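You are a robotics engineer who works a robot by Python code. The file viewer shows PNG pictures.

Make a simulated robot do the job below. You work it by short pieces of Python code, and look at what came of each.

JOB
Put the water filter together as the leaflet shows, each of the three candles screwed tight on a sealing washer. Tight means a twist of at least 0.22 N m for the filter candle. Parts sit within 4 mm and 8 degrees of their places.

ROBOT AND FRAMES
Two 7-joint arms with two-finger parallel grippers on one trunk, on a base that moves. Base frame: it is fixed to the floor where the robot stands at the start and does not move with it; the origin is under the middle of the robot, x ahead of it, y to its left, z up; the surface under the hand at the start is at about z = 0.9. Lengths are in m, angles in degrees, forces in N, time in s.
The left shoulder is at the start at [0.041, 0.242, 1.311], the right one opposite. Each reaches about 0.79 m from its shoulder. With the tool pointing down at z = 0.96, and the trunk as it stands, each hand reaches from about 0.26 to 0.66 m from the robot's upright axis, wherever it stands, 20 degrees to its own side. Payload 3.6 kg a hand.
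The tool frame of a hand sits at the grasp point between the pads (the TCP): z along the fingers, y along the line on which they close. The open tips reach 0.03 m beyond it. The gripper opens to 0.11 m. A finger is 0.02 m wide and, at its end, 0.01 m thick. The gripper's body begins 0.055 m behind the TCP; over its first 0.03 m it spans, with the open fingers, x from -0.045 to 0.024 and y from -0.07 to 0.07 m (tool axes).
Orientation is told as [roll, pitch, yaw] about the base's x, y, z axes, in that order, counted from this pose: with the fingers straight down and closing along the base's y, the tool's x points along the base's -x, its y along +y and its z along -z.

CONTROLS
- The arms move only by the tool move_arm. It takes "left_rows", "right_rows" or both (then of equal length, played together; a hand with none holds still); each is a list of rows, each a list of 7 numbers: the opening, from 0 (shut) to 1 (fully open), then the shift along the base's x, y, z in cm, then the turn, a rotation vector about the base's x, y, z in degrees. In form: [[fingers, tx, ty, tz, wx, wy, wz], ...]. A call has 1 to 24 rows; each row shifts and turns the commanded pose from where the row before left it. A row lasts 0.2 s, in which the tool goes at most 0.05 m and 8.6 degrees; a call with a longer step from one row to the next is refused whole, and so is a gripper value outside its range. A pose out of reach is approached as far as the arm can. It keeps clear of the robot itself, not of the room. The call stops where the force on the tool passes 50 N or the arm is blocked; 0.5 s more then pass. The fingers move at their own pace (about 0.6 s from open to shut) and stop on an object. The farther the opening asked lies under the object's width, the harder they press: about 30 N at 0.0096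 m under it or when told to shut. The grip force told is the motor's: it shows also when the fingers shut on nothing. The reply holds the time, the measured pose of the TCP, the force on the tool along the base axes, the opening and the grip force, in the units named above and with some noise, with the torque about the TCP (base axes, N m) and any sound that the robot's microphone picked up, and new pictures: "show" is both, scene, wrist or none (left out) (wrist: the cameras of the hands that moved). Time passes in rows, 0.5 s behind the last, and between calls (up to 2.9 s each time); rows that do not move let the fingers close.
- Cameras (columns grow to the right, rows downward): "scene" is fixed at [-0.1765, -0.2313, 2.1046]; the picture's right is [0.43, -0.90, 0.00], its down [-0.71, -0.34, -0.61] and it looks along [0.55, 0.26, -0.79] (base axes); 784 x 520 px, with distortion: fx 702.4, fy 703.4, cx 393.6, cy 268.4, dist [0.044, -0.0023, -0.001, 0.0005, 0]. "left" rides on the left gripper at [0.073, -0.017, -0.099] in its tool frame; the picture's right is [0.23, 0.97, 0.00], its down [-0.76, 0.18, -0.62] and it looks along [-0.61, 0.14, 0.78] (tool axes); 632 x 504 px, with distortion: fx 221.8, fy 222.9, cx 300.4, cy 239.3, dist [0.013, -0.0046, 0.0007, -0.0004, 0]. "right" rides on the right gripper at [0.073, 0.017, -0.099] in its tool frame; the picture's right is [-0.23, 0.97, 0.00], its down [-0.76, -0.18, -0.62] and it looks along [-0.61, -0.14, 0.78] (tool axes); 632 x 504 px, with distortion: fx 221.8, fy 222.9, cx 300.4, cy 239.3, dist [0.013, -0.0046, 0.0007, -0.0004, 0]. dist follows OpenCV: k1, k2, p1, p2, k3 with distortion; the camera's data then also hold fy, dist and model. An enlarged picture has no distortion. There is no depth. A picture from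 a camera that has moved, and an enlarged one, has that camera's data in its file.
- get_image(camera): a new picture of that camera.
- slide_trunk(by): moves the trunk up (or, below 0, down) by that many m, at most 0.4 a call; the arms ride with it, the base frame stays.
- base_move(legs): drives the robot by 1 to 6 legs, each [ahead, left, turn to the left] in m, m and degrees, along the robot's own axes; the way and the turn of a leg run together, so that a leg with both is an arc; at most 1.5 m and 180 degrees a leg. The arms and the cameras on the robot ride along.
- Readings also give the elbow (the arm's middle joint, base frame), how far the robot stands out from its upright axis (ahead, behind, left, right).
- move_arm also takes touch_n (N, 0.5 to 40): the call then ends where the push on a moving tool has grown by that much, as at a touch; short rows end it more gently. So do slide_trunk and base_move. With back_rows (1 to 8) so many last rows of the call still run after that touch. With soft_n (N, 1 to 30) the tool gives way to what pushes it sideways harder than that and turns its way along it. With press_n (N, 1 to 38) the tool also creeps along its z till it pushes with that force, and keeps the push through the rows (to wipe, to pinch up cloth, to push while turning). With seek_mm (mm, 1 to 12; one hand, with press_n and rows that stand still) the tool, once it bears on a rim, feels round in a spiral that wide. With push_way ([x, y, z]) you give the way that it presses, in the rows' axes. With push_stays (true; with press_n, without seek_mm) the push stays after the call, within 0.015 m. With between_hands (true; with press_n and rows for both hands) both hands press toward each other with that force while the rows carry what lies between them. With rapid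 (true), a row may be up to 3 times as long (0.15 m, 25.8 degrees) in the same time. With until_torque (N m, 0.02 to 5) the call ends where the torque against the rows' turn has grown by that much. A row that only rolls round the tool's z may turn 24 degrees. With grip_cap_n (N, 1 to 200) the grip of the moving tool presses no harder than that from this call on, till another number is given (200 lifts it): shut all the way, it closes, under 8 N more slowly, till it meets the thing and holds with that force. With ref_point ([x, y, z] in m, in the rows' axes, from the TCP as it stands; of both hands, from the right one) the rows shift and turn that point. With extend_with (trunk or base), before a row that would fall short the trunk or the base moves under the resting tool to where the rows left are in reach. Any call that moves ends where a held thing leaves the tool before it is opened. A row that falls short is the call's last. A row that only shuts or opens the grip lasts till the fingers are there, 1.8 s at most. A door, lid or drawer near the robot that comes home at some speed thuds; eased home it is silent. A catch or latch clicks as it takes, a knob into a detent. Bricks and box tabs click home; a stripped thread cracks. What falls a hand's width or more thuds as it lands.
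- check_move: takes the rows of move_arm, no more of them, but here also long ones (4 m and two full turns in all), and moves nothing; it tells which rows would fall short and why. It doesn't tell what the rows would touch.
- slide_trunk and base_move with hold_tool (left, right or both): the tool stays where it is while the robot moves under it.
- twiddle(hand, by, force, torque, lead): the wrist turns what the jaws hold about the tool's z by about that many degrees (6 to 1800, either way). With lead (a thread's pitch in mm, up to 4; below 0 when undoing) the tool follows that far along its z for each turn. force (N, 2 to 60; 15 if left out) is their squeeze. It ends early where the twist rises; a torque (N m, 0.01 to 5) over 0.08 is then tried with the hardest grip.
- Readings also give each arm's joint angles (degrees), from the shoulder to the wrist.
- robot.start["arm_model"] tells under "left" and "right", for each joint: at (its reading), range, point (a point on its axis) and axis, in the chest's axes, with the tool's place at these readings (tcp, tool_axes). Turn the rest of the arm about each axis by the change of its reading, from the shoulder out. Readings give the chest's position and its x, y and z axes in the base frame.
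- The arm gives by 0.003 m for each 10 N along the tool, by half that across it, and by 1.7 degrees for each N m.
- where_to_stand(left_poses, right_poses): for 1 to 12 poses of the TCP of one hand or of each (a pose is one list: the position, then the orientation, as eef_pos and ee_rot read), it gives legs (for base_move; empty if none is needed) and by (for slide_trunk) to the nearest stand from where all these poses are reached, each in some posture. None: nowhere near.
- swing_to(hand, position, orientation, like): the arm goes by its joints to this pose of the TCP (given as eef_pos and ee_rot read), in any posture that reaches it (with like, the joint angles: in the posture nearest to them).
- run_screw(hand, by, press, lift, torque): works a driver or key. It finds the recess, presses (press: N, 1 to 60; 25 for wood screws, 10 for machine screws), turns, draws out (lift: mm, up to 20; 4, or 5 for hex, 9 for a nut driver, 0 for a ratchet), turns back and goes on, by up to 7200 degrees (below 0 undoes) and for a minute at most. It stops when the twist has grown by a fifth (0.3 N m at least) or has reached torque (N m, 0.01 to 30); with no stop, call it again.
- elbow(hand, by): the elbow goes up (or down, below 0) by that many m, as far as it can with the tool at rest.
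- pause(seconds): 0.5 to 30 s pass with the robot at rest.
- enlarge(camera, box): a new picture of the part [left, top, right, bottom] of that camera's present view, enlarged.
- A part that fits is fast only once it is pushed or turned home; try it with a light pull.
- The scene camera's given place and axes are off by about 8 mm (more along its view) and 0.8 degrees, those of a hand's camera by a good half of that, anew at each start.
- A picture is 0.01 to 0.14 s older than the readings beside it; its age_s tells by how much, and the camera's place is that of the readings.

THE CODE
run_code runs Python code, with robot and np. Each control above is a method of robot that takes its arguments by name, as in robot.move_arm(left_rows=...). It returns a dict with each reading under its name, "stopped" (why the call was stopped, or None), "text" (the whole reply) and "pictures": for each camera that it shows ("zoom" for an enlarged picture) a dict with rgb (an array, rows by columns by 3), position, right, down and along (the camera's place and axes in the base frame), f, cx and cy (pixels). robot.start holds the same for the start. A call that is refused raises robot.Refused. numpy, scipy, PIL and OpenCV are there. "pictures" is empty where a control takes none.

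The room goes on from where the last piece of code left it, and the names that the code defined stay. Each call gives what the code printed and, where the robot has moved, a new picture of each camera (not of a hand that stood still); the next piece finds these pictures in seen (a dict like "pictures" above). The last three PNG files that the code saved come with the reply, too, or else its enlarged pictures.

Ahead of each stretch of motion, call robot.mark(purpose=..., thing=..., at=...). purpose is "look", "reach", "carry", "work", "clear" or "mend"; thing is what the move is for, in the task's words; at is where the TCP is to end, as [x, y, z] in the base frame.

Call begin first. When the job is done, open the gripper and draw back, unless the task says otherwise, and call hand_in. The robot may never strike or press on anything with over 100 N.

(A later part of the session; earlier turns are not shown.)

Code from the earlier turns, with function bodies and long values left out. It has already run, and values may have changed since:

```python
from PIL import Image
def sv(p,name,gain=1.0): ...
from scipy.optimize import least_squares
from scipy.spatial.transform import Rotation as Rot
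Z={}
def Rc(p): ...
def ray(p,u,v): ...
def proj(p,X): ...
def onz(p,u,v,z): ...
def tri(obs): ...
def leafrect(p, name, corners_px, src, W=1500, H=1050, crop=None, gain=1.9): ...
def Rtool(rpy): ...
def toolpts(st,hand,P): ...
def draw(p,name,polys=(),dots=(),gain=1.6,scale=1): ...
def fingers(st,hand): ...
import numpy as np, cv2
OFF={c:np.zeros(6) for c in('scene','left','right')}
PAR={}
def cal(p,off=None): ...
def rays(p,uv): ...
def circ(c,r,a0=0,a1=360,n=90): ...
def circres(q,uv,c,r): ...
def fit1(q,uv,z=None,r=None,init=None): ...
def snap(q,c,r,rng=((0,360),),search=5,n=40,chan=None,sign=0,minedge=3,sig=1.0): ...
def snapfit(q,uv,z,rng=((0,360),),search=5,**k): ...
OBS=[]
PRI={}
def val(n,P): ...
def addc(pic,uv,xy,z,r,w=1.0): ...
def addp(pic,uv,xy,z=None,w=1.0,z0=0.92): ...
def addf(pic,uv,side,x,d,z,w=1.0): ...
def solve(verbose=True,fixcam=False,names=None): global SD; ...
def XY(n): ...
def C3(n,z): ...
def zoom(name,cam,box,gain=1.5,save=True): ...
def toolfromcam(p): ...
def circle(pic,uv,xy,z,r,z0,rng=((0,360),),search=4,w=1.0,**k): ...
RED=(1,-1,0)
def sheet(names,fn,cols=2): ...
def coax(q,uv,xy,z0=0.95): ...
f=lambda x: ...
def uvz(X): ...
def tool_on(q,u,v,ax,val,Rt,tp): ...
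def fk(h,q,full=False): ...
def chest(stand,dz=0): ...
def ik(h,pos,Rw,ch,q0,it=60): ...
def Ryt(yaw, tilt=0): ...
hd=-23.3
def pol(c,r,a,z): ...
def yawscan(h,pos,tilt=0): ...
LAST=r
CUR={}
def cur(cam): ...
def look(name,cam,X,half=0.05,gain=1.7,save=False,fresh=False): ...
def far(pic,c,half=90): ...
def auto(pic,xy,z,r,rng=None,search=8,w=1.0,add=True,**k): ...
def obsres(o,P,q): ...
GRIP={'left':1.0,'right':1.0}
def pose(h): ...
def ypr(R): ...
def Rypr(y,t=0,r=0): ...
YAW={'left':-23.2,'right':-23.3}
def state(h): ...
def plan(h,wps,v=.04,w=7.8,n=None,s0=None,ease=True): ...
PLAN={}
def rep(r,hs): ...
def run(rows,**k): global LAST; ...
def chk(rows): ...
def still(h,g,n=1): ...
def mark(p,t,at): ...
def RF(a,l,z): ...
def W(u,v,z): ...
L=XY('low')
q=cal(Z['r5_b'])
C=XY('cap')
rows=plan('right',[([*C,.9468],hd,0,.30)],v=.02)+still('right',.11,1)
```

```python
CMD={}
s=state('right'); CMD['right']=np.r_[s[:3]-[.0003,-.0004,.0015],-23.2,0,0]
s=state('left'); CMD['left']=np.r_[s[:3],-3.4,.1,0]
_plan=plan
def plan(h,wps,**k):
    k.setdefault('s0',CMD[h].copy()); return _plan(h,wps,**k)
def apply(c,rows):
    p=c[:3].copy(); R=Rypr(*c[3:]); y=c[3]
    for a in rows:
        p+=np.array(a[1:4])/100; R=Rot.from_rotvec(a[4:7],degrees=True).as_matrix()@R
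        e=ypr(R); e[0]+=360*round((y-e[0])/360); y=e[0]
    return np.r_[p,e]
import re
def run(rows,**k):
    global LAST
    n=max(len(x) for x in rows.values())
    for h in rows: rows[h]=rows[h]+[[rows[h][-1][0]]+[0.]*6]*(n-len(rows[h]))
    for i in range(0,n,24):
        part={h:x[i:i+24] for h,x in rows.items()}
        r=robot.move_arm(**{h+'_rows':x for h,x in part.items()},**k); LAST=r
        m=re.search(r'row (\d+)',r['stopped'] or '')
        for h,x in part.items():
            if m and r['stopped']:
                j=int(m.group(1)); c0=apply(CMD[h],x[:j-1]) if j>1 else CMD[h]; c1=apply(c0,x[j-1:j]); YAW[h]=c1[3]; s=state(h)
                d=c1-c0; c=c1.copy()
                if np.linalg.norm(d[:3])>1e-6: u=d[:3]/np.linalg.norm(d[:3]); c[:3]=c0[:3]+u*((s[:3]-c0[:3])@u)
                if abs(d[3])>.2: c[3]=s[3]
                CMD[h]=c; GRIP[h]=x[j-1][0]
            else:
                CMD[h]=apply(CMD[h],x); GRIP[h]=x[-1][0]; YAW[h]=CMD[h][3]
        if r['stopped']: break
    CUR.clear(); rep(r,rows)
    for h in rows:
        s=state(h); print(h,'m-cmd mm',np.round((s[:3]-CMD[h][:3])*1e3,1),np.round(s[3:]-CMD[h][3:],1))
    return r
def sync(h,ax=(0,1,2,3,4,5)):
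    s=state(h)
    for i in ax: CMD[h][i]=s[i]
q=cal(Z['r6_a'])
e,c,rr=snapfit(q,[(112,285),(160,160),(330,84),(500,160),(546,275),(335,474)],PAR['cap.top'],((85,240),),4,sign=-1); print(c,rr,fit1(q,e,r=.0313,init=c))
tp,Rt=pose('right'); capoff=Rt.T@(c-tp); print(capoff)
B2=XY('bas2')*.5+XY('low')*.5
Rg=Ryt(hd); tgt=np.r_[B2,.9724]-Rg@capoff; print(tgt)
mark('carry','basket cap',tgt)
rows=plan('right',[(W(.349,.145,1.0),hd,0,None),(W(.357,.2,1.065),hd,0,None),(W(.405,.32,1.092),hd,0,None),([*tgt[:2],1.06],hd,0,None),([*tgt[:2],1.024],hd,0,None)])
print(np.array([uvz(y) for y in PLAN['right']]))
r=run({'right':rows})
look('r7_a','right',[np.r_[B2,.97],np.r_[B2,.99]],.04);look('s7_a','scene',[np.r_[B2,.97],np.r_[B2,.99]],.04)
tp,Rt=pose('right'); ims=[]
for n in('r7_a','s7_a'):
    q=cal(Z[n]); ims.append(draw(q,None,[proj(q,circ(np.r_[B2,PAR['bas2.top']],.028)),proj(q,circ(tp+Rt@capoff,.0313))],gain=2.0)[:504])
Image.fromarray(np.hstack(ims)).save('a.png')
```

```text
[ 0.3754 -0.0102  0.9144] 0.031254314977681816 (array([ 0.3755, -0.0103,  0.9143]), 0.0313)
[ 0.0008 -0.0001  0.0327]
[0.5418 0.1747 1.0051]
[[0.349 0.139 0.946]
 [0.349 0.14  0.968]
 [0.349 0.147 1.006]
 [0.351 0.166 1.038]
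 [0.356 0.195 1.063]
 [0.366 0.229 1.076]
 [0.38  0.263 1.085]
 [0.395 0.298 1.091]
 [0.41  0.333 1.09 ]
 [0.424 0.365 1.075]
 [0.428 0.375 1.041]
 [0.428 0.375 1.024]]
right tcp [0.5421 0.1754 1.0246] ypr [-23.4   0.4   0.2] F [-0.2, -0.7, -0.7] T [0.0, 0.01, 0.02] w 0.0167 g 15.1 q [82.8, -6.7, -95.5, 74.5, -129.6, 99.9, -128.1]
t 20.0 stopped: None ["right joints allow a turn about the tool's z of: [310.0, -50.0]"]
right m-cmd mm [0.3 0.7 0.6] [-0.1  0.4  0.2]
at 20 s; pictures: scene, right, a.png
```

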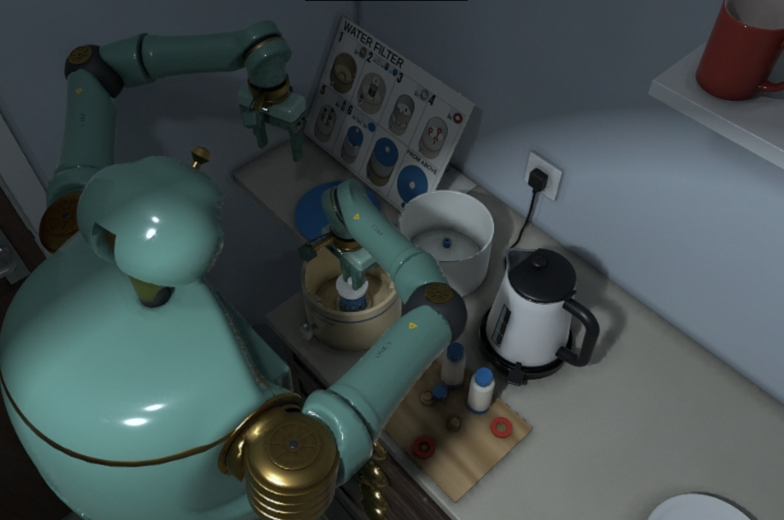

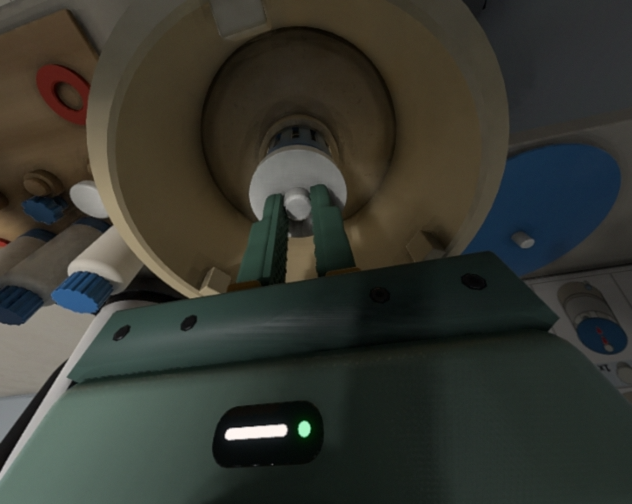

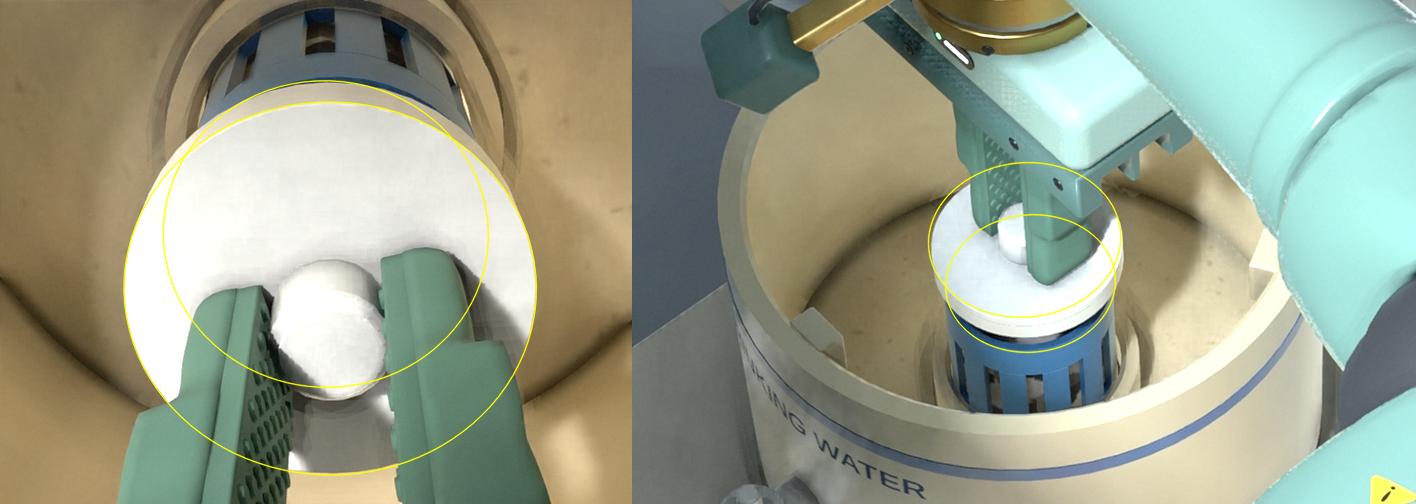

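```python
tgt[:2]=np.array([.5408,.1747])-(Rg@capoff)[:2]-[.0001,.0004]
rows=plan('right',[([*tgt[:2],1.014],hd,-.2,None)],v=.006,ease=False)+[[GRIP['right'],0,0,-.3,0,0,0]]*5
r=run({'right':rows},touch_n=5)
look('s7_a','scene',[np.r_[B2,.97]],.04,1.5,True)
```

```text
right tcp [0.541  0.1735 1.0109] ypr [-23.5   0.2   0.3] F [0.3, 0.2, -0.6] T [-0.02, -0.02, -0.01] w 0.0167 g 15.3 q [81.4, -6.5, -96.3, 74.2, -130.0, 98.3, -127.7]
t 21.6 stopped: stopped in row 5 (right hand): the force on the tool changed by as much as was asked; the commanded pose now lies on the row's line, as far along as the tool got ["right joints allow a turn about the tool's z of: [310.0, -50.0]", "stopped in row 5 (right hand): the force on the tool changed by as much as was asked; the commanded pose now lies on the row's line, as far along as the tool got"]
right m-cmd mm [-0.5 -0.6  0. ] [-0.2  0.4  0.3]
at 22 s; pictures: scene, right, s7_a.png
```

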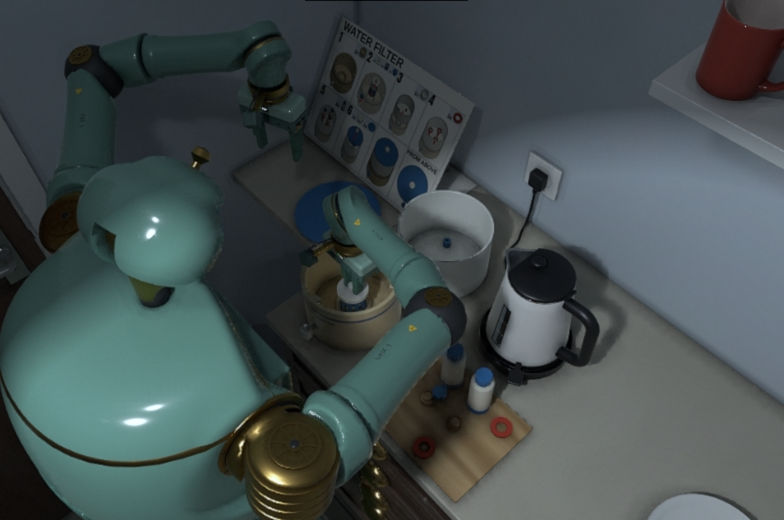

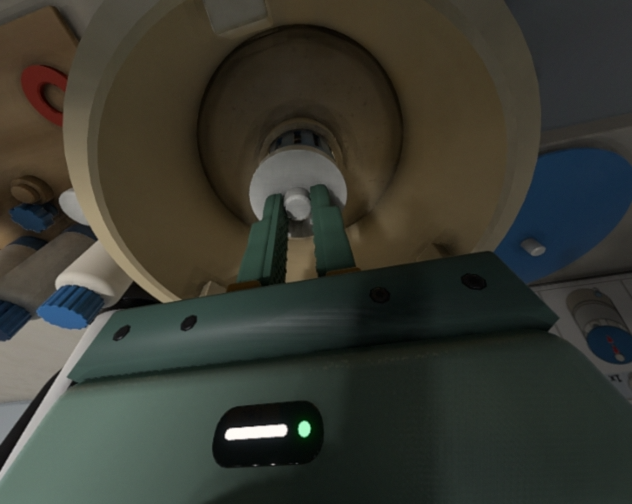

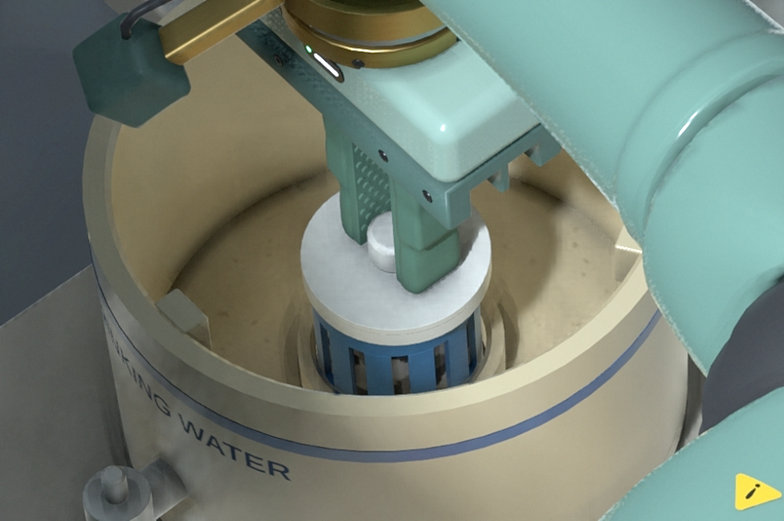

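```python
look('r8_a','right',[np.r_[B2,.93],np.r_[B2,.98]],.035)
tp,Rt=pose('right'); print(tp+Rt@capoff)
q=cal(Z['r8_a'])
draw(q,'a.png',[proj(q,circ(np.r_[XY('bas2'),z],.028,60,250)) for z in(.9682,.955,.94,.9255)]+[proj(q,circ(tp+Rt@capoff,.0313)),proj(q,circ(tp+Rt@capoff-[0,0,.009],.0313,60,250)),proj(q,circ(C3('low','ring.top'),.035))],gain=2.2,scale=2)
draw(q,'b.png',gain=2.2,scale=2);
```

```text
[0.5402 0.1739 0.9781]
at 22 s; pictures: a.png, b.png
```

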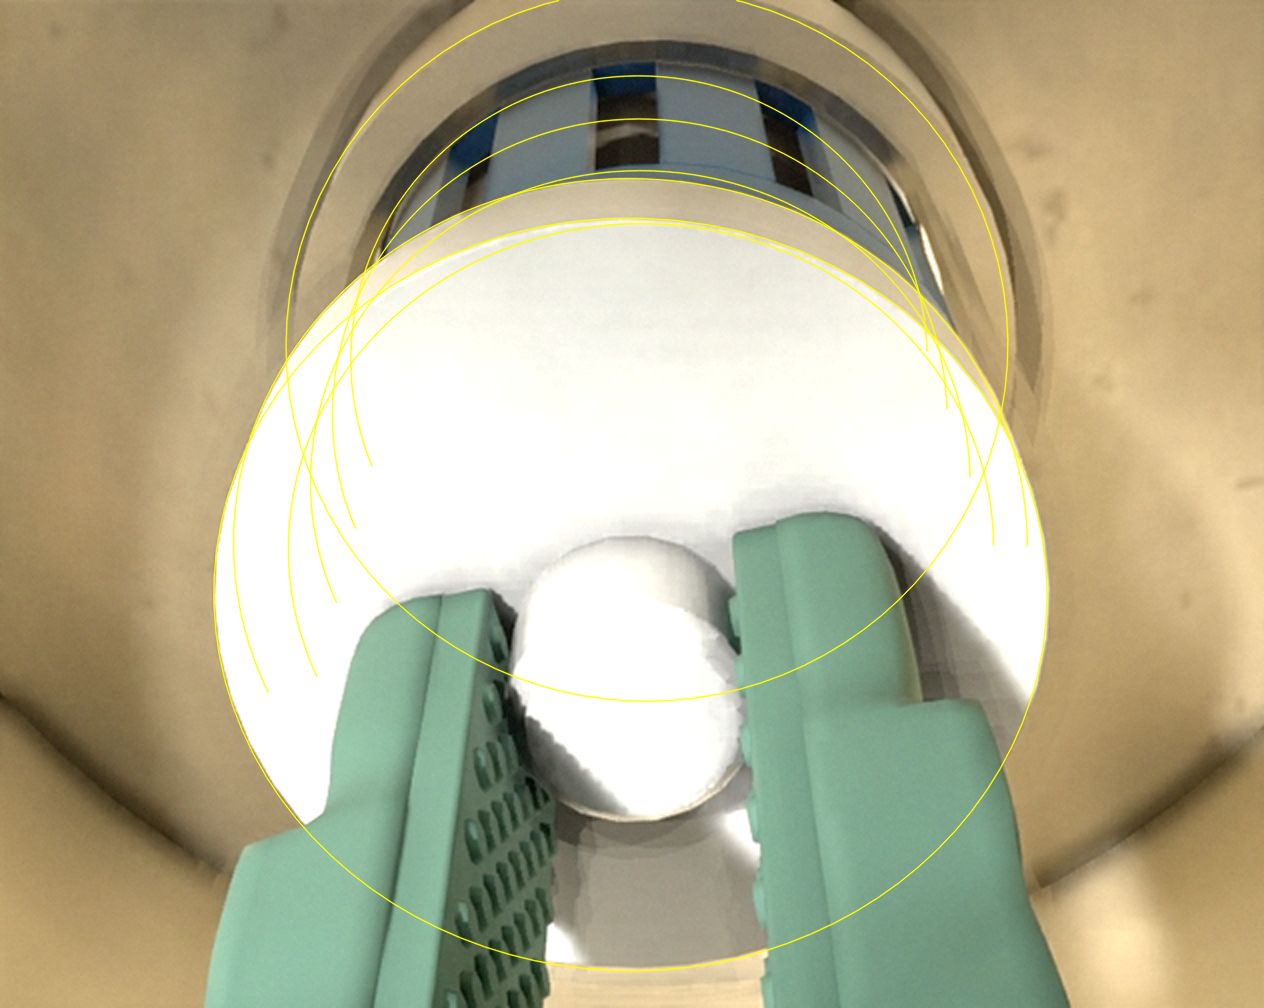

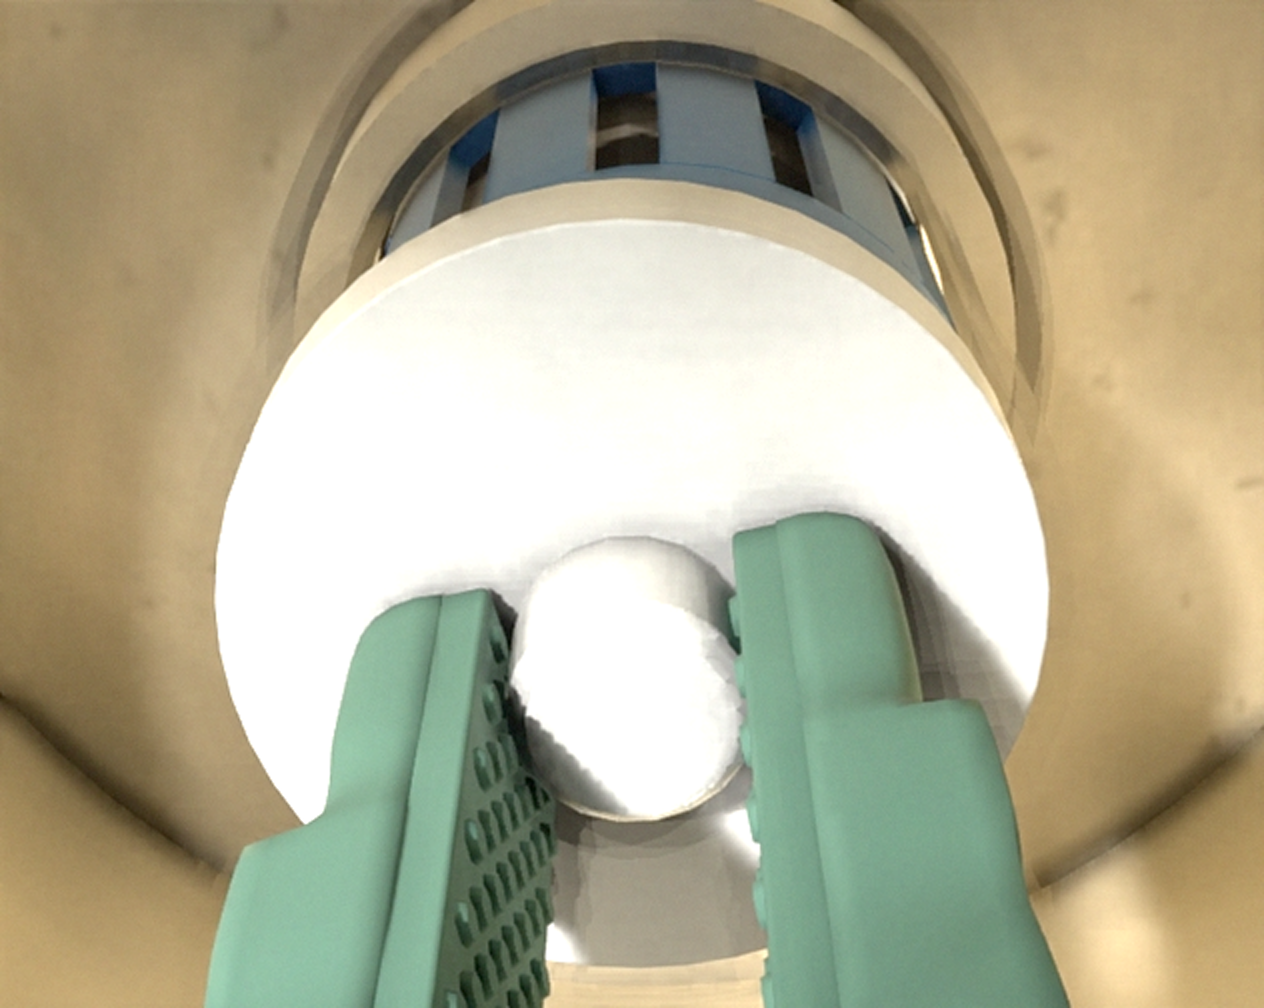

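```python
mark('work','basket cap',[.542,.1753,1.004])
g=GRIP['right']
r=run({'right':[[g,.05,.09,0,0,0,0],[g,.05,.09,0,0,0,0]]+still('right',g,5)},press_n=6)
look('s7_a','scene',[np.r_[B2,.97]],.04,1.5,True)
```

```text
right tcp [0.5424 0.1755 1.0054] ypr [-23.5  -0.1  -0.2] F [-1.4, 0.1, 6.3] T [-0.07, 0.12, 0.04] w 0.0167 g 15.2 q [81.0, -7.5, -96.9, 72.8, -130.3, 97.8, -127.7]
t 23.1 stopped: None ["right joints allow a turn about the tool's z of: [310.0, -50.0]", 'heard: snap']
right m-cmd mm [-0.1 -0.4 -5.4] [-0.2  0.1 -0.2]
at 23 s; pictures: scene, right, s7_a.png
```

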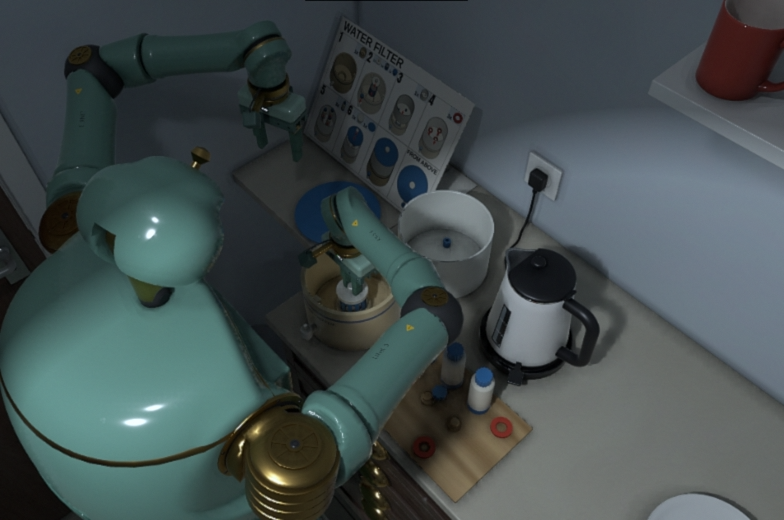

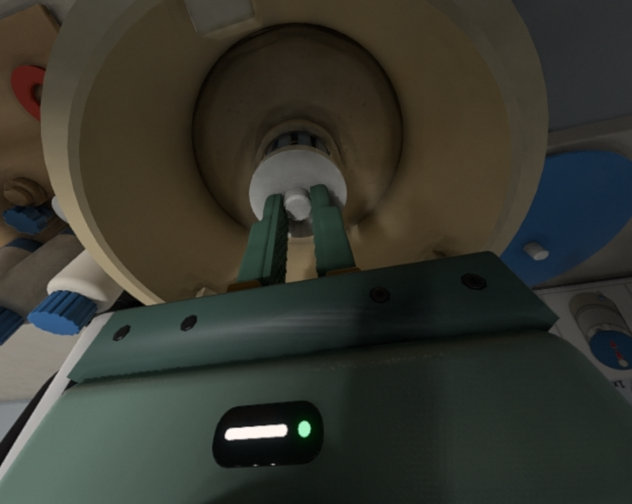

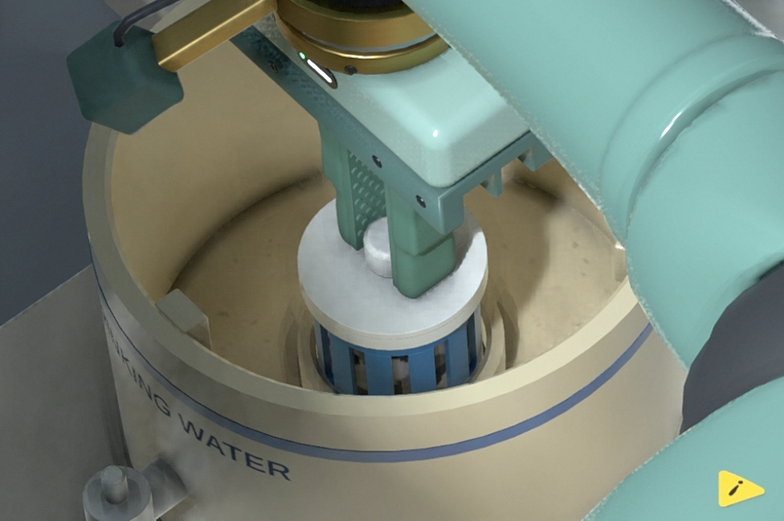

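```python
sync('right',(2,)); CMD['right'][2]-=.0015
im=np.array(Image.open('leaf.png'))
Image.fromarray(im[1240:1400,1610:1770]).resize((640,640),Image.BICUBIC).save('a.png')
K=XY('tapknob'); SP=XY('spindle'); print(K,SP,PAR['spindle.z'])
def tipto(P,yaw,tilt,d=.03,x=0.):
    R=Ryt(yaw,tilt); return np.array(P)-R@np.array([x,0,d])
print(Ryt(0,-17)[:,2])
ky,kt=-37,-18
pg=tipto([*K,.9215],ky,kt,.026); print(pg)
Rg=Ryt(ky,kt)
print('tips',pg+np.array([[.01,0,.03],[-.01,0,.03]])@Rg.T)
body=pg+np.array([[-.045,y,-.056] for y in np.linspace(-.057,.057,30)])@Rg.T
print('body edge z',body[0,2],[np.linalg.norm(body[:,:2]-XY('candle%d_top'%i),axis=1).min()-.016 for i in(1,2,3)])
pre=pg-Rg[:,2]*.04
rows=plan('right',[([*CMD['right'][:2],1.05],hd,0,.33),(W(.40,.30,1.088),hd-3,-6,.36),(W(.375,.17,1.05),ky+2,kt+2,.39),(pre,ky,kt,.39)])
print(np.array([np.r_[uvz(y),y[3:]] for y in PLAN['right']])); chk({'right':rows})
pp=tipto([*SP,.965],hd,kt,.026)
r2=plan('right',[(pp,hd,kt,None)]); chk({'right':r2})
```

```text
[ 0.4257 -0.0586] [0.4336 0.223 ] 0.9622273761306276
[ 0.2924  0.     -0.9563]
[ 0.4193 -0.0538  0.9462]
tips [[ 0.4191 -0.0537  0.9146]
 [ 0.4343 -0.0651  0.9208]]
body edge z 1.013392399083075 [np.float64(0.021911090339691172), np.float64(0.005595640945300101), np.float64(0.01624104831920125)]
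[[  0.429    0.376    1.004  -23.3     -0.2      0.       0.11  ]
 [  0.429    0.376    1.026  -23.3     -0.041    0.       0.2289]
 [  0.427    0.371    1.061  -23.4782  -0.4004   0.       0.34  ]
 [  0.415    0.342    1.079  -24.5556  -2.7126   0.       0.3512]
 [  0.403    0.309    1.087  -25.9066  -5.3303   0.       0.3578]
 [  0.392    0.274    1.086  -27.8165  -8.117    0.       0.3679]
 [  0.381    0.24     1.079  -30.2027 -10.9275   0.       0.3774]
 [  0.374    0.206    1.067  -32.6897 -13.6118   0.       0.3855]
 [  0.374    0.173    1.052  -34.8481 -15.8435   0.       0.3899]
 [  0.383    0.147    1.028  -36.0976 -17.1423   0.       0.39  ]
 [  0.391    0.127    0.998  -36.8273 -17.8659   0.       0.39  ]
 [  0.394    0.119    0.984  -37.     -18.       0.       0.39  ]]
{'right': 11} every row is in reach
{'right': 5} every row is in reach
at 23 s; pictures: scene, a.png
```

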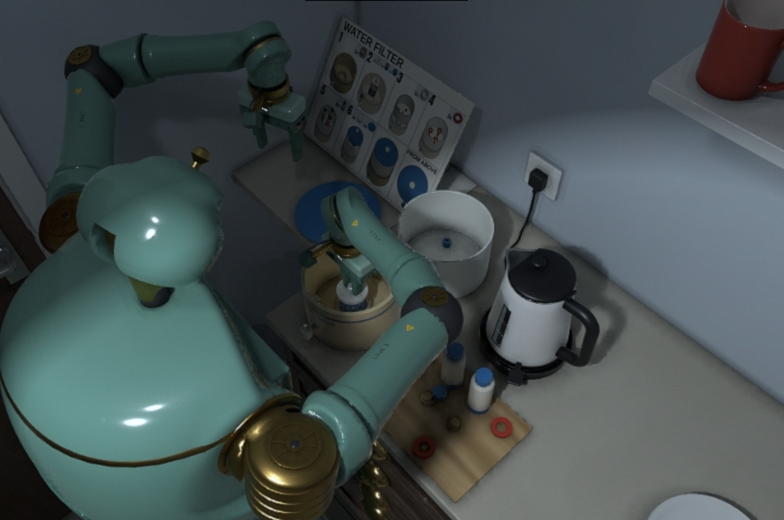

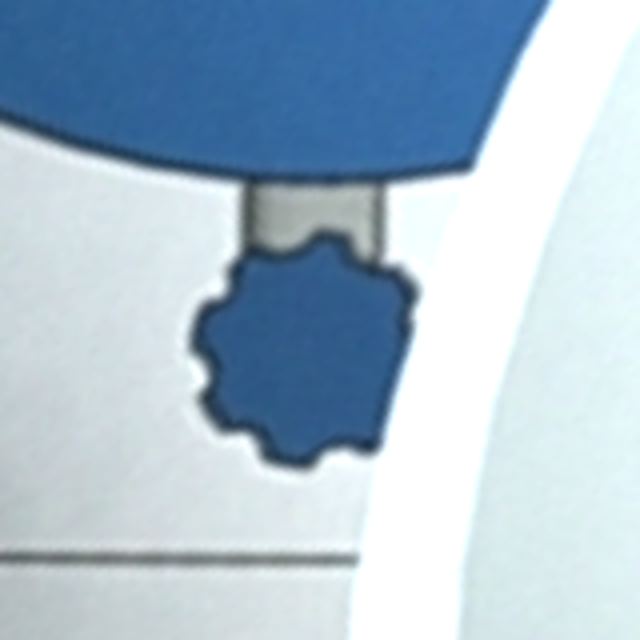

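```python
GRIP['right']=.30
mark('reach','tap knob',pg)
rows=still('right',.30,1)+plan('right',[([*CMD['right'][:2],1.05],hd,0,.33),(W(.40,.30,1.09),hd-3,-6,.36),(W(.37,.17,1.05),ky+2,kt+2,.39),(pre,ky,kt,.39)])
r=run({'right':rows})
look('r9_a','right',[C3('tapknob',.926)],.03);look('s9_a','scene',[np.r_[B2,.97]],.04);look('l9_a','left',[np.r_[B2,.97]],.04)
ims=[]
for n in('r9_a','s9_a','l9_a'):
    q=cal(Z[n]); ims.append(draw(q,None,[proj(q,circ(C3('tapknob','tapknob.z'),.0148)),proj(q,circ(np.r_[L,.9715],.0313))],gain=1.7)[:504])
Image.fromarray(np.hstack(ims)).save('a.png')
```

```text
right tcp [ 0.4079 -0.047   0.9829] ypr [-37.  -18.    0.1] F [-0.1, 1.3, 0.3] T [-0.02, -0.01, -0.01] w 0.0432 g 0.0 q [81.9, 38.6, -109.1, 125.3, -159.7, 95.5, -99.5]
t 26.4 stopped: None ["right joints allow a turn about the tool's z of: [280.0, -110.0]"]
right m-cmd mm [-1.6 -0.6 -1.4] [ 0.  -0.   0.1]
at 26 s; pictures: scene, right
```

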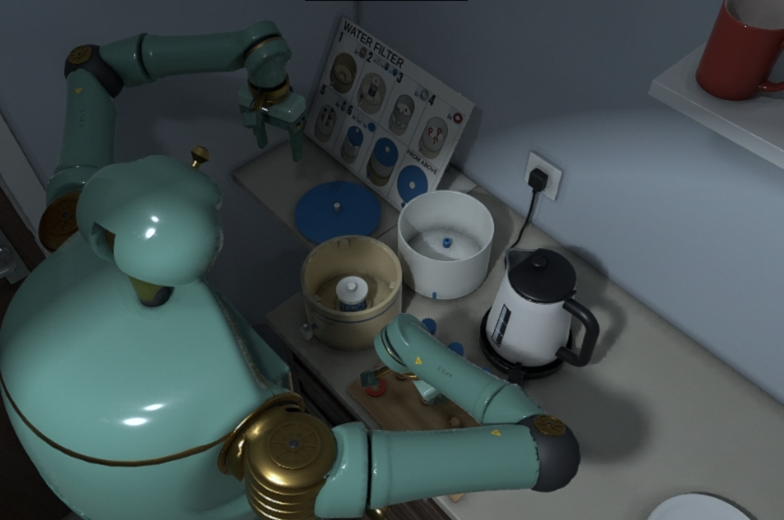

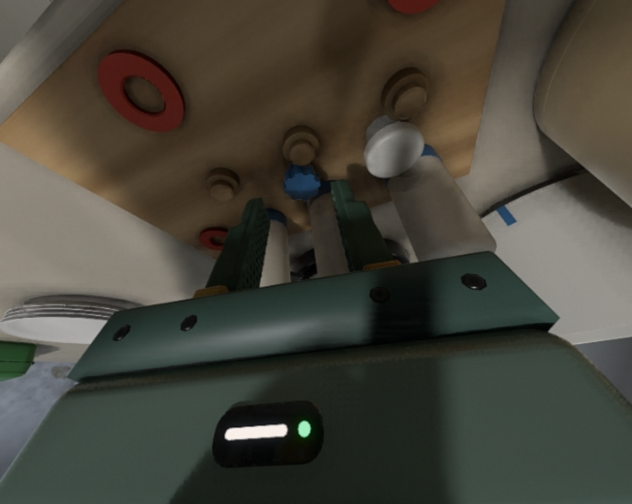

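View /workdir/runs/start0/a.png

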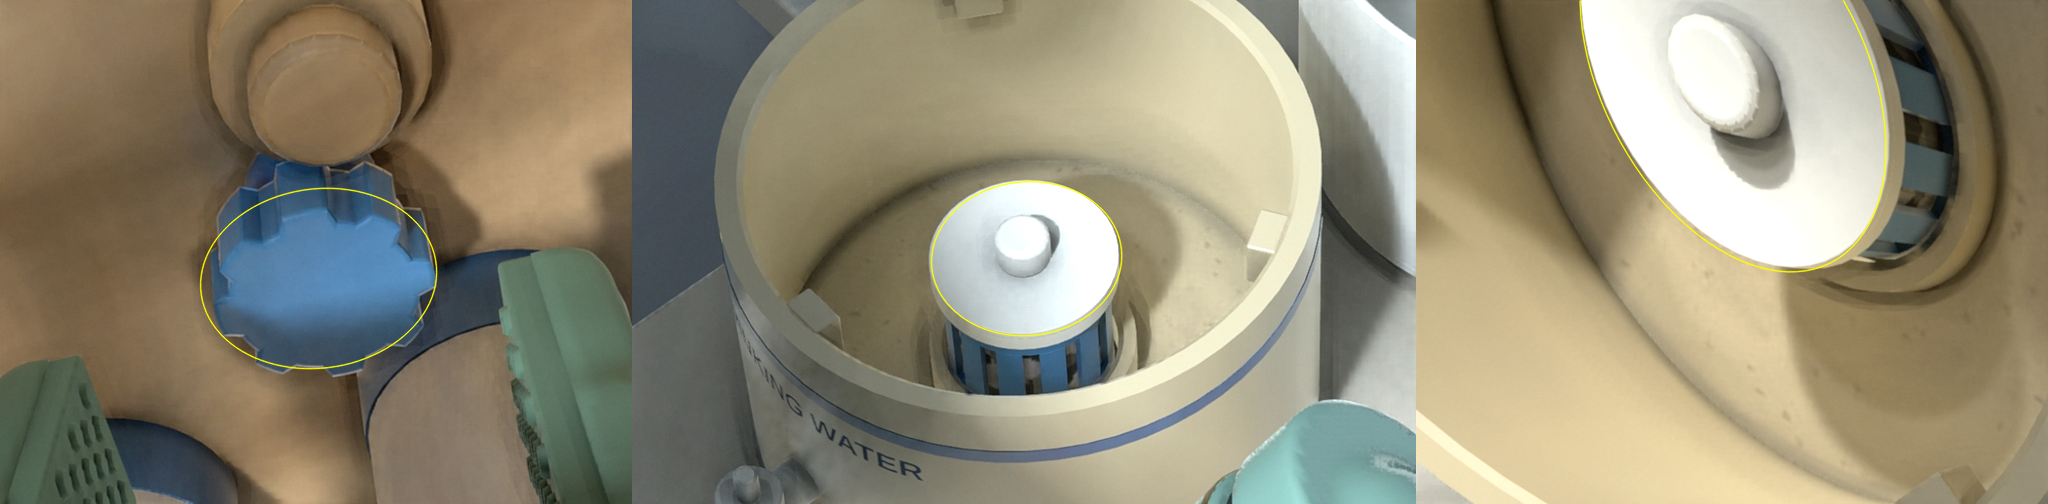

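```python
look('r9_w','right',[C3('wA','w.top')],.03); look('r9_k','right',[C3('lidknob','lidknob.z'),C3('peg3','peg3.z')],.02)
print(auto('r9_w','wA','wA.top','w.R',chan=RED,sign=-1,search=20),XY('wA'))
def topview(p,c,z,half=.025,n=600,gain=1.8,name=None,grid=True):
    q=cal(p); s=np.linspace(half,-half,n); A,Bv=np.meshgrid(s,s,indexing='ij')
    X=np.c_[c[0]+A.ravel(),c[1]+Bv.ravel(),np.full(n*n,z)]; uv=proj(q,X).astype(np.float32)
    im=cv2.remap(p['rgb'],uv[:,0].reshape(n,n),uv[:,1].reshape(n,n),cv2.INTER_CUBIC)
    im=(255*np.clip(im/255*gain,0,1)**.8).astype(np.uint8).copy()
    if grid: cv2.drawMarker(im,(n//2,n//2),(255,255,0),cv2.MARKER_CROSS,14)
    return im
def ring(im,r,half,off=(0,0),col=(255,255,0)):
    n=im.shape[0]; k=(n-1)/2/half
    cv2.circle(im,(int(((n-1)/2-off[1]*k)*16),int(((n-1)/2-off[0]*k)*16)),int(r*k*16),col,1,cv2.LINE_AA,4); return im
Image.fromarray(np.hstack([ring(topview(Z[n],K,PAR['tapknob.z']),.0148,.025) for n in('r9_a','r5_b','r1_kn')])).save('a.png')
sheet(['r9_w','r9_k'],'b.png')
```

```text
(array([ 0.3225, -0.0723,  0.9107]), np.float64(0.02001966624749955), 40) [ 0.3216 -0.0714]
at 26 s; pictures: a.png, b.png
```

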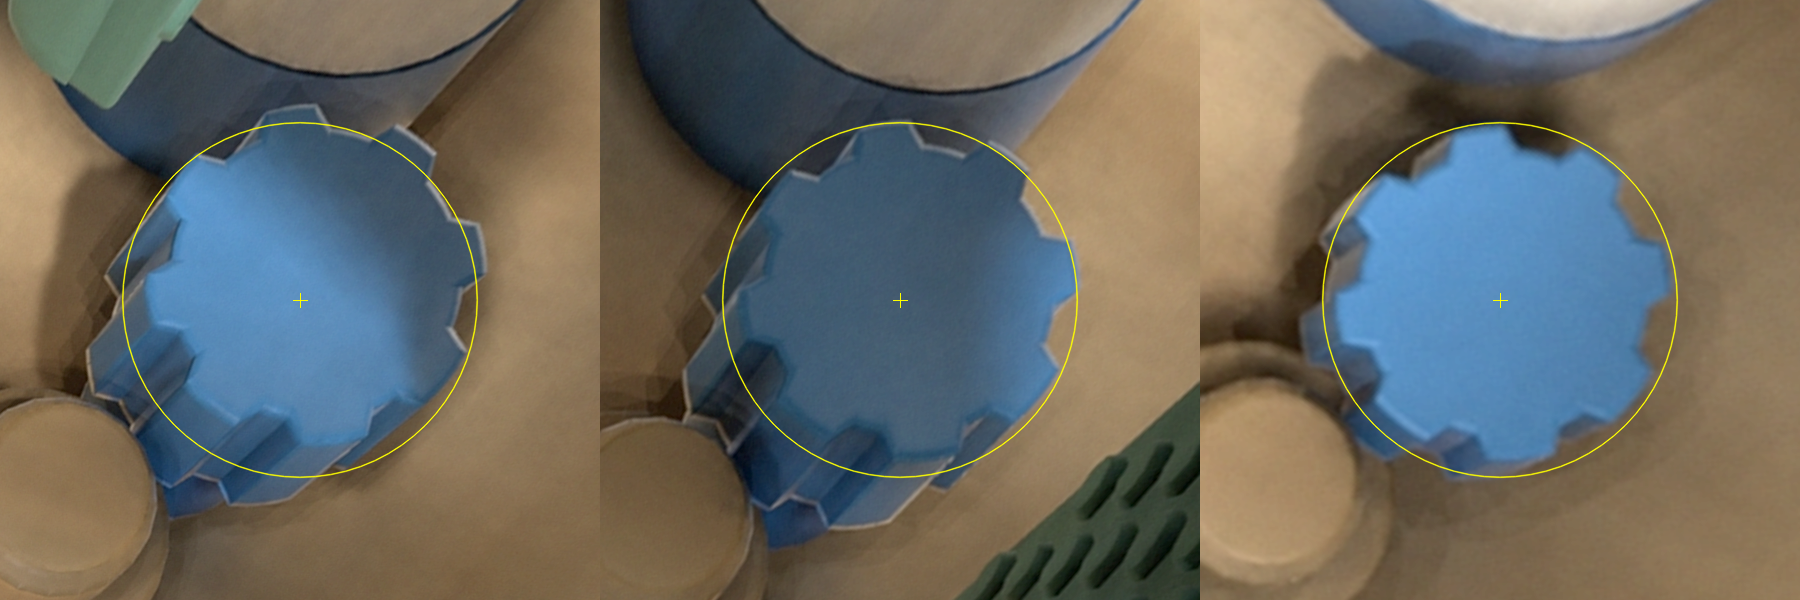

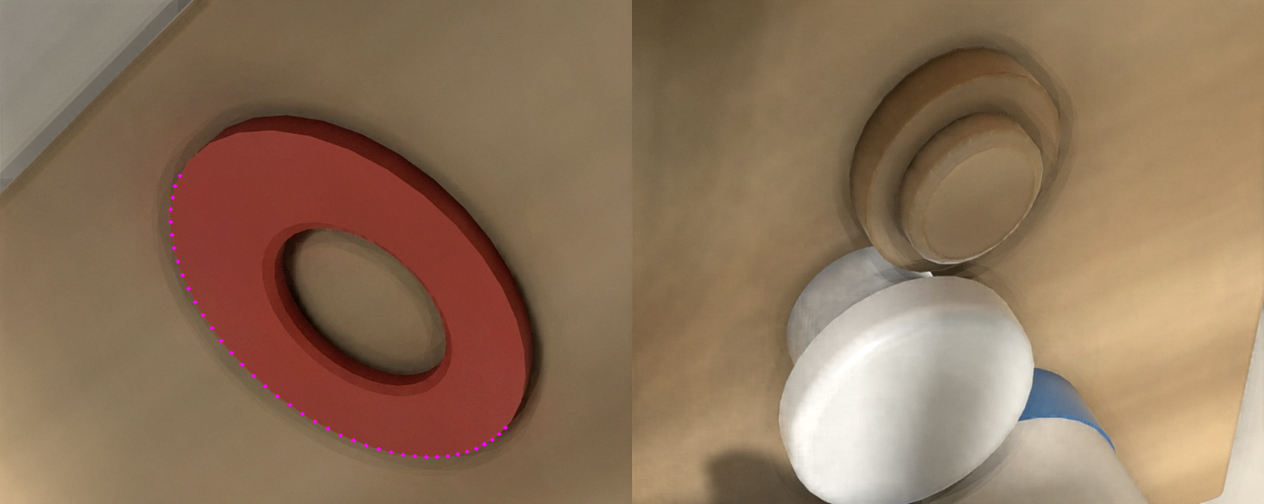

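```python
def tv2px(pic,c,z,half,px,n=600):
    X=np.r_[c[0]+half*(1-2*px[1]/(n-1)),c[1]+half*(1-2*px[0]/(n-1)),z]; return proj(cal(Z[pic]),X)[0]
new=[(n,tv2px(n,K,PAR['tapknob.z'],.025,px)) for n,px in(('r9_a',(316,274)),('r5_b',(311,289)),('r1_kn',(303,293)))]
OBS[:]=[o for o in OBS if not(o.get('xy')=='tapknob' and o['pic'] in('r5_b','r1_kn','r2_b','r_board','l_board','s_board'))]
for n,uv in new: addp(n,uv,'tapknob',w=2)
addp('r9_k',(979-632,197),'peg3')
print(auto('r9_w','wA','wA.top','w.R',rng=((60,190),),chan=RED,search=12,sign=-1,add=False))
solve(names=['tapk','spin','w','low','peg','cand','cap','lidk','f.'])
```

```text
(array([ 0.3226, -0.0724,  0.9107]), np.float64(0.020079344088942852), 40)
scene t mm [ 8.1 -2.1  9.3] +- [1.8 1.9 0.7] deg [-0.13  0.57  1.11] +- [0.08 0.07 0.04]
left t mm [ 1.   1.5 -8.5] +- [0.3 0.4 0.4] deg [-0.02 -0.29  0.14] +- [0.04 0.04 0.03]
right t mm [0.9 3.8 2.2] +- [0.2 0.3 0.3] deg [-0.02  0.17  0.24] +- [0.02 0.02 0.02]
cost 121.3 n 1972 bad [('l_tank', 'ccorner', 'ccorner.z', 1.6), ('s1_a', 'candle3_top', 'candle3_top.z', 1.4), ('s1_a', 'candle2_top', 'candle2_top.z', 1.5), ('l1_kn', 'tapknob', 'tapknob.z', 2.4), ('s_b1', 'lidknob', 'lidknob.z', 1.4), ('r2_b', 'peg3', 'peg3.z', 2.0), ('r5_b', 'tapknob', 'tapknob.z', 1.7)]
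candle1_top.x 0.4413(0.7); candle1_top.y -0.1299(1.4); candle1_top.z 1.0190(1.4); candle2_top.x 0.4692(0.6); candle2_top.y -0.0657(0.6); candle2_top.z 1.0184(1.0); candle3_top.x 0.4976(0.5); candle3_top.y -0.0017(0.4); candle3_top.z 1.0192(0.5); cap.R 0.0313(0.1); cap.top 0.9184(0.4); cap.x 0.3740(0.2); cap.y -0.0095(0.2); f.d 0.0005(0.3); f.x 0.0087(0.4); f.xm -0.0103(0.4); f.z 0.0268(0.8); lidknob.x 0.4522(0.4); lidknob.y 0.0016(0.4); lidknob.z 0.9354(0.8); low.R 0.0969(0.1); low.top 1.0260(0.4); low.x 0.5412(0.2); low.y 0.1752(0.2); peg1.x 0.3821(1.3); peg1.y -0.1049(1.1); peg1.z 0.9239(3.0); peg2.x 0.4107(0.4); peg2.y -0.0405(0.4); peg2.z 0.9239(0.7); peg3.x 0.4378(0.4); peg3.y 0.0243(0.2); peg3.z 0.9263(0.7); spindle.x 0.4335(0.3); spindle.y 0.2230(0.3); spindle.z 0.9663(0.7); tapknob.x 0.4261(0.3); tapknob.y -0.0587(0.3); tapknob.z 0.9310(0.5); w.R 0.0199(0.1); w.top 0.9145(0.4); wA.top 0.9148(0.4); wA.x 0.3215(0.2); wA.y -0.0713(0.2); wB.x 0.3946(0.2); wB.y 0.0583(0.2); wC.x 0.4136(0.2); wC.y -0.1841(0.2)
at 26 s; pictures: none, as the robot has not moved
```

```python
VIEW={}
def vkey(p): return None if p['cam']=='scene' else (p['cam'],)+tuple(np.round(p['position'],3))
def cal(p,off=None,vw=None):
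    o=(off or OFF)[p['cam']]; R=Rc(p)
    q=dict(p); q['position']=np.array(p['position'])+R.T@o[:3]
    R2=Rot.from_rotvec(o[3:]).as_matrix().T@R
    if vw is not None:
        q['position']=q['position']+vw[:3]; R2=R2@Rot.from_rotvec(vw[3:]).as_matrix().T
    q['right'],q['down'],q['along']=R2
    return q
def solve(verbose=True,names=None,st=.0004,sr=.06):
    used=set()
    for o in OBS:
        if 'xy' in o: used|={o['xy']+'.x',o['xy']+'.y'}
        for k in('z','r','x','d'):
            if isinstance(o.get(k),str): used.add(o[k])
    keys=sorted(used); cams=list(OFF); nk=len(keys)
    ov=[vkey(Z[o['pic']]) if o['k']!='f' else None for o in OBS]; vs=sorted(set(v for v in ov if v))
    x0=np.r_[np.concatenate([OFF[c] for c in cams]),[PAR[k] for k in keys],np.concatenate([VIEW.get(v,np.zeros(6)) for v in vs])]
    sg={'scene':np.r_[.006,.006,.012,[np.radians(.6)]*3],'left':np.r_[.003,.003,.005,[np.radians(.4)]*3]}; sg['right']=sg['left']
    sv_=np.tile(np.r_[[st]*3,[np.radians(sr)]*3],len(vs))
    idx={k:18+i for i,k in enumerate(keys)}; vi={v:18+nk+6*i for i,v in enumerate(vs)}
    def unpack(x): return {c:x[6*i:6*i+6] for i,c in enumerate(cams)},dict(zip(keys,x[18:18+nk]))
    def parts(x,sel=None):
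        off,P=unpack(x); Q={}; out=[]
        for i in(sel if sel is not None else range(len(OBS))):
            o=OBS[i]; kk=(o['pic'],ov[i])
            if kk not in Q: Q[kk]=cal(Z[o['pic']],off,x[vi[ov[i]]:vi[ov[i]]+6] if ov[i] else None)
            out.append(obsres(o,P,Q[kk]))
        return out
    def pri(x):
        off,P=unpack(x)
        return np.r_[np.concatenate([off[c]/sg[c] for c in cams]),[(P[k]-m)/s for k,(m,s) in PRI.items() if k in P],(x[18:18+nk]-x0[18:18+nk])/.2,x[18+nk:]/sv_]
    dep=[[] for _ in x0]
    for i,o in enumerate(OBS):
        ci=cams.index(Z[o['pic']]['cam'])
        for j in range(6):
            dep[6*ci+j].append(i)
            if ov[i]: dep[vi[ov[i]]+j].append(i)
        ns=[o[k] for k in('z','r','x','d') if isinstance(o.get(k),str)]+([o['xy']+'.x',o['xy']+'.y'] if 'xy' in o else [])
        for n in set(ns): dep[idx[n]].append(i)
    def F(x): return np.r_[np.concatenate(parts(x)),pri(x)]
    def J(x):
        b=parts(x); s_=np.r_[0,np.cumsum([len(r) for r in b])]; p0=pri(x); Jm=np.zeros((s_[-1]+len(p0),len(x)))
        for j in range(len(x)):
            y=x.copy(); y[j]+=1e-6
            for i,r in zip(dep[j],parts(y,dep[j])): Jm[s_[i]:s_[i+1],j]=(r-b[i])/1e-6
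            Jm[s_[-1]:,j]=(pri(y)-p0)/1e-6
        return Jm
    s=least_squares(F,x0,J,loss='soft_l1',f_scale=2.0,x_scale='jac',max_nfev=25)
    off,P=unpack(s.x); OFF.update({c:v.copy() for c,v in off.items()}); PAR.update(P); VIEW.update({v:s.x[i:i+6].copy() for v,i in vi.items()})
    sd=np.sqrt(np.diag(np.linalg.pinv(s.jac.T@s.jac)))
    global SD; SD=dict(zip(keys,sd[18:]))
    if verbose:
        for i,c in enumerate(cams): print(c,'t mm',np.round(OFF[c][:3]*1e3,1),'+-',np.round(sd[6*i:6*i+3]*1e3,1),'deg',np.round(np.degrees(OFF[c][3:]),2))
        bad=[(o['pic'],o.get('xy','f'),round(float(np.sqrt(np.mean(r**2))),1)) for o,r in zip(OBS,parts(s.x)) if np.sqrt(np.mean(r**2))>1.5]
        print('cost',round(s.cost,1),'bad',bad,'view shifts mm',[round(float(np.linalg.norm(VIEW[v][:3]))*1e3,1) for v in vs])
        print('; '.join('%s %.4f(%.1f)'%(k,P[k],SD[k]*1e3) for k in keys if names is None or any(k.startswith(n) for n in names)))
solve(names=['tapk','spin','w.','low','cap','f.'])
q=cal(Z['r9_a']); Kv=onz(q,*new[0][1],PAR['tapknob.z']); print(Kv)
pg=tipto([*Kv[:2],PAR['tapknob.z']-.005],-39,kt,.025); print(pg)
e=state('right')-CMD['right']
rows=plan('right',[(pg-.5*e[:3],-39,kt,.36)],v=.018)+still('right',.36,1)+still('right',.17,1)
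r=run({'right':rows})
look('r10_a','right',[C3('tapknob',.928)],.03,2.0,True);
```

```text
scene t mm [ 8.4 -0.3 11.4] +- [2.1 2.1 1.4] deg [-0.12  0.5   1.08]
left t mm [ 0.8 -0.7 -8.2] +- [0.3 0.7 1.1] deg [-0.   -0.13  0.07]
right t mm [0.4 1.5 2.8] +- [0.3 0.7 1. ] deg [-0.1   0.31  0.21]
cost 82.7 bad [('l_tank', 'ccorner', 1.8), ('s1_a', 'candle2_top', 1.5), ('l1_kn', 'tapknob', 2.2)] view shifts mm [0.4, 0.6, 0.2, 0.1, 0.5, 0.4, 0.5, 0.4, 0.4]
cap.R 0.0312(0.1); cap.top 0.9172(1.1); cap.x 0.3731(0.5); cap.y -0.0088(0.4); f.d 0.0010(0.4); f.x 0.0095(0.4); f.xm -0.0097(0.4); f.z 0.0297(0.9); low.R 0.0968(0.2); low.top 1.0248(1.2); low.x 0.5398(0.6); low.y 0.1759(0.4); spindle.x 0.4320(0.6); spindle.y 0.2235(0.4); spindle.z 0.9649(1.2); tapknob.x 0.4249(0.6); tapknob.y -0.0580(0.4); tapknob.z 0.9295(1.1); w.R 0.0199(0.1); w.top 0.9132(1.1)
[ 0.4253 -0.0577  0.9295]
[ 0.4193 -0.0528  0.9483]
right tcp [ 0.419  -0.0523  0.9472] ypr [-38.9 -17.9   0.1] F [-0.3, 0.1, -0.2] T [-0.01, 0.01, 0.0] w 0.0265 g 24.0 q [77.7, 36.8, -109.7, 118.3, -161.1, 91.3, -98.3]
t 28.0 stopped: None ["right joints allow a turn about the tool's z of: [270.0, -110.0]"]
right m-cmd mm [-1.   0.3 -1.8] [0.1 0.1 0.1]
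at 28 s; pictures: scene, right, r10_a.png
```

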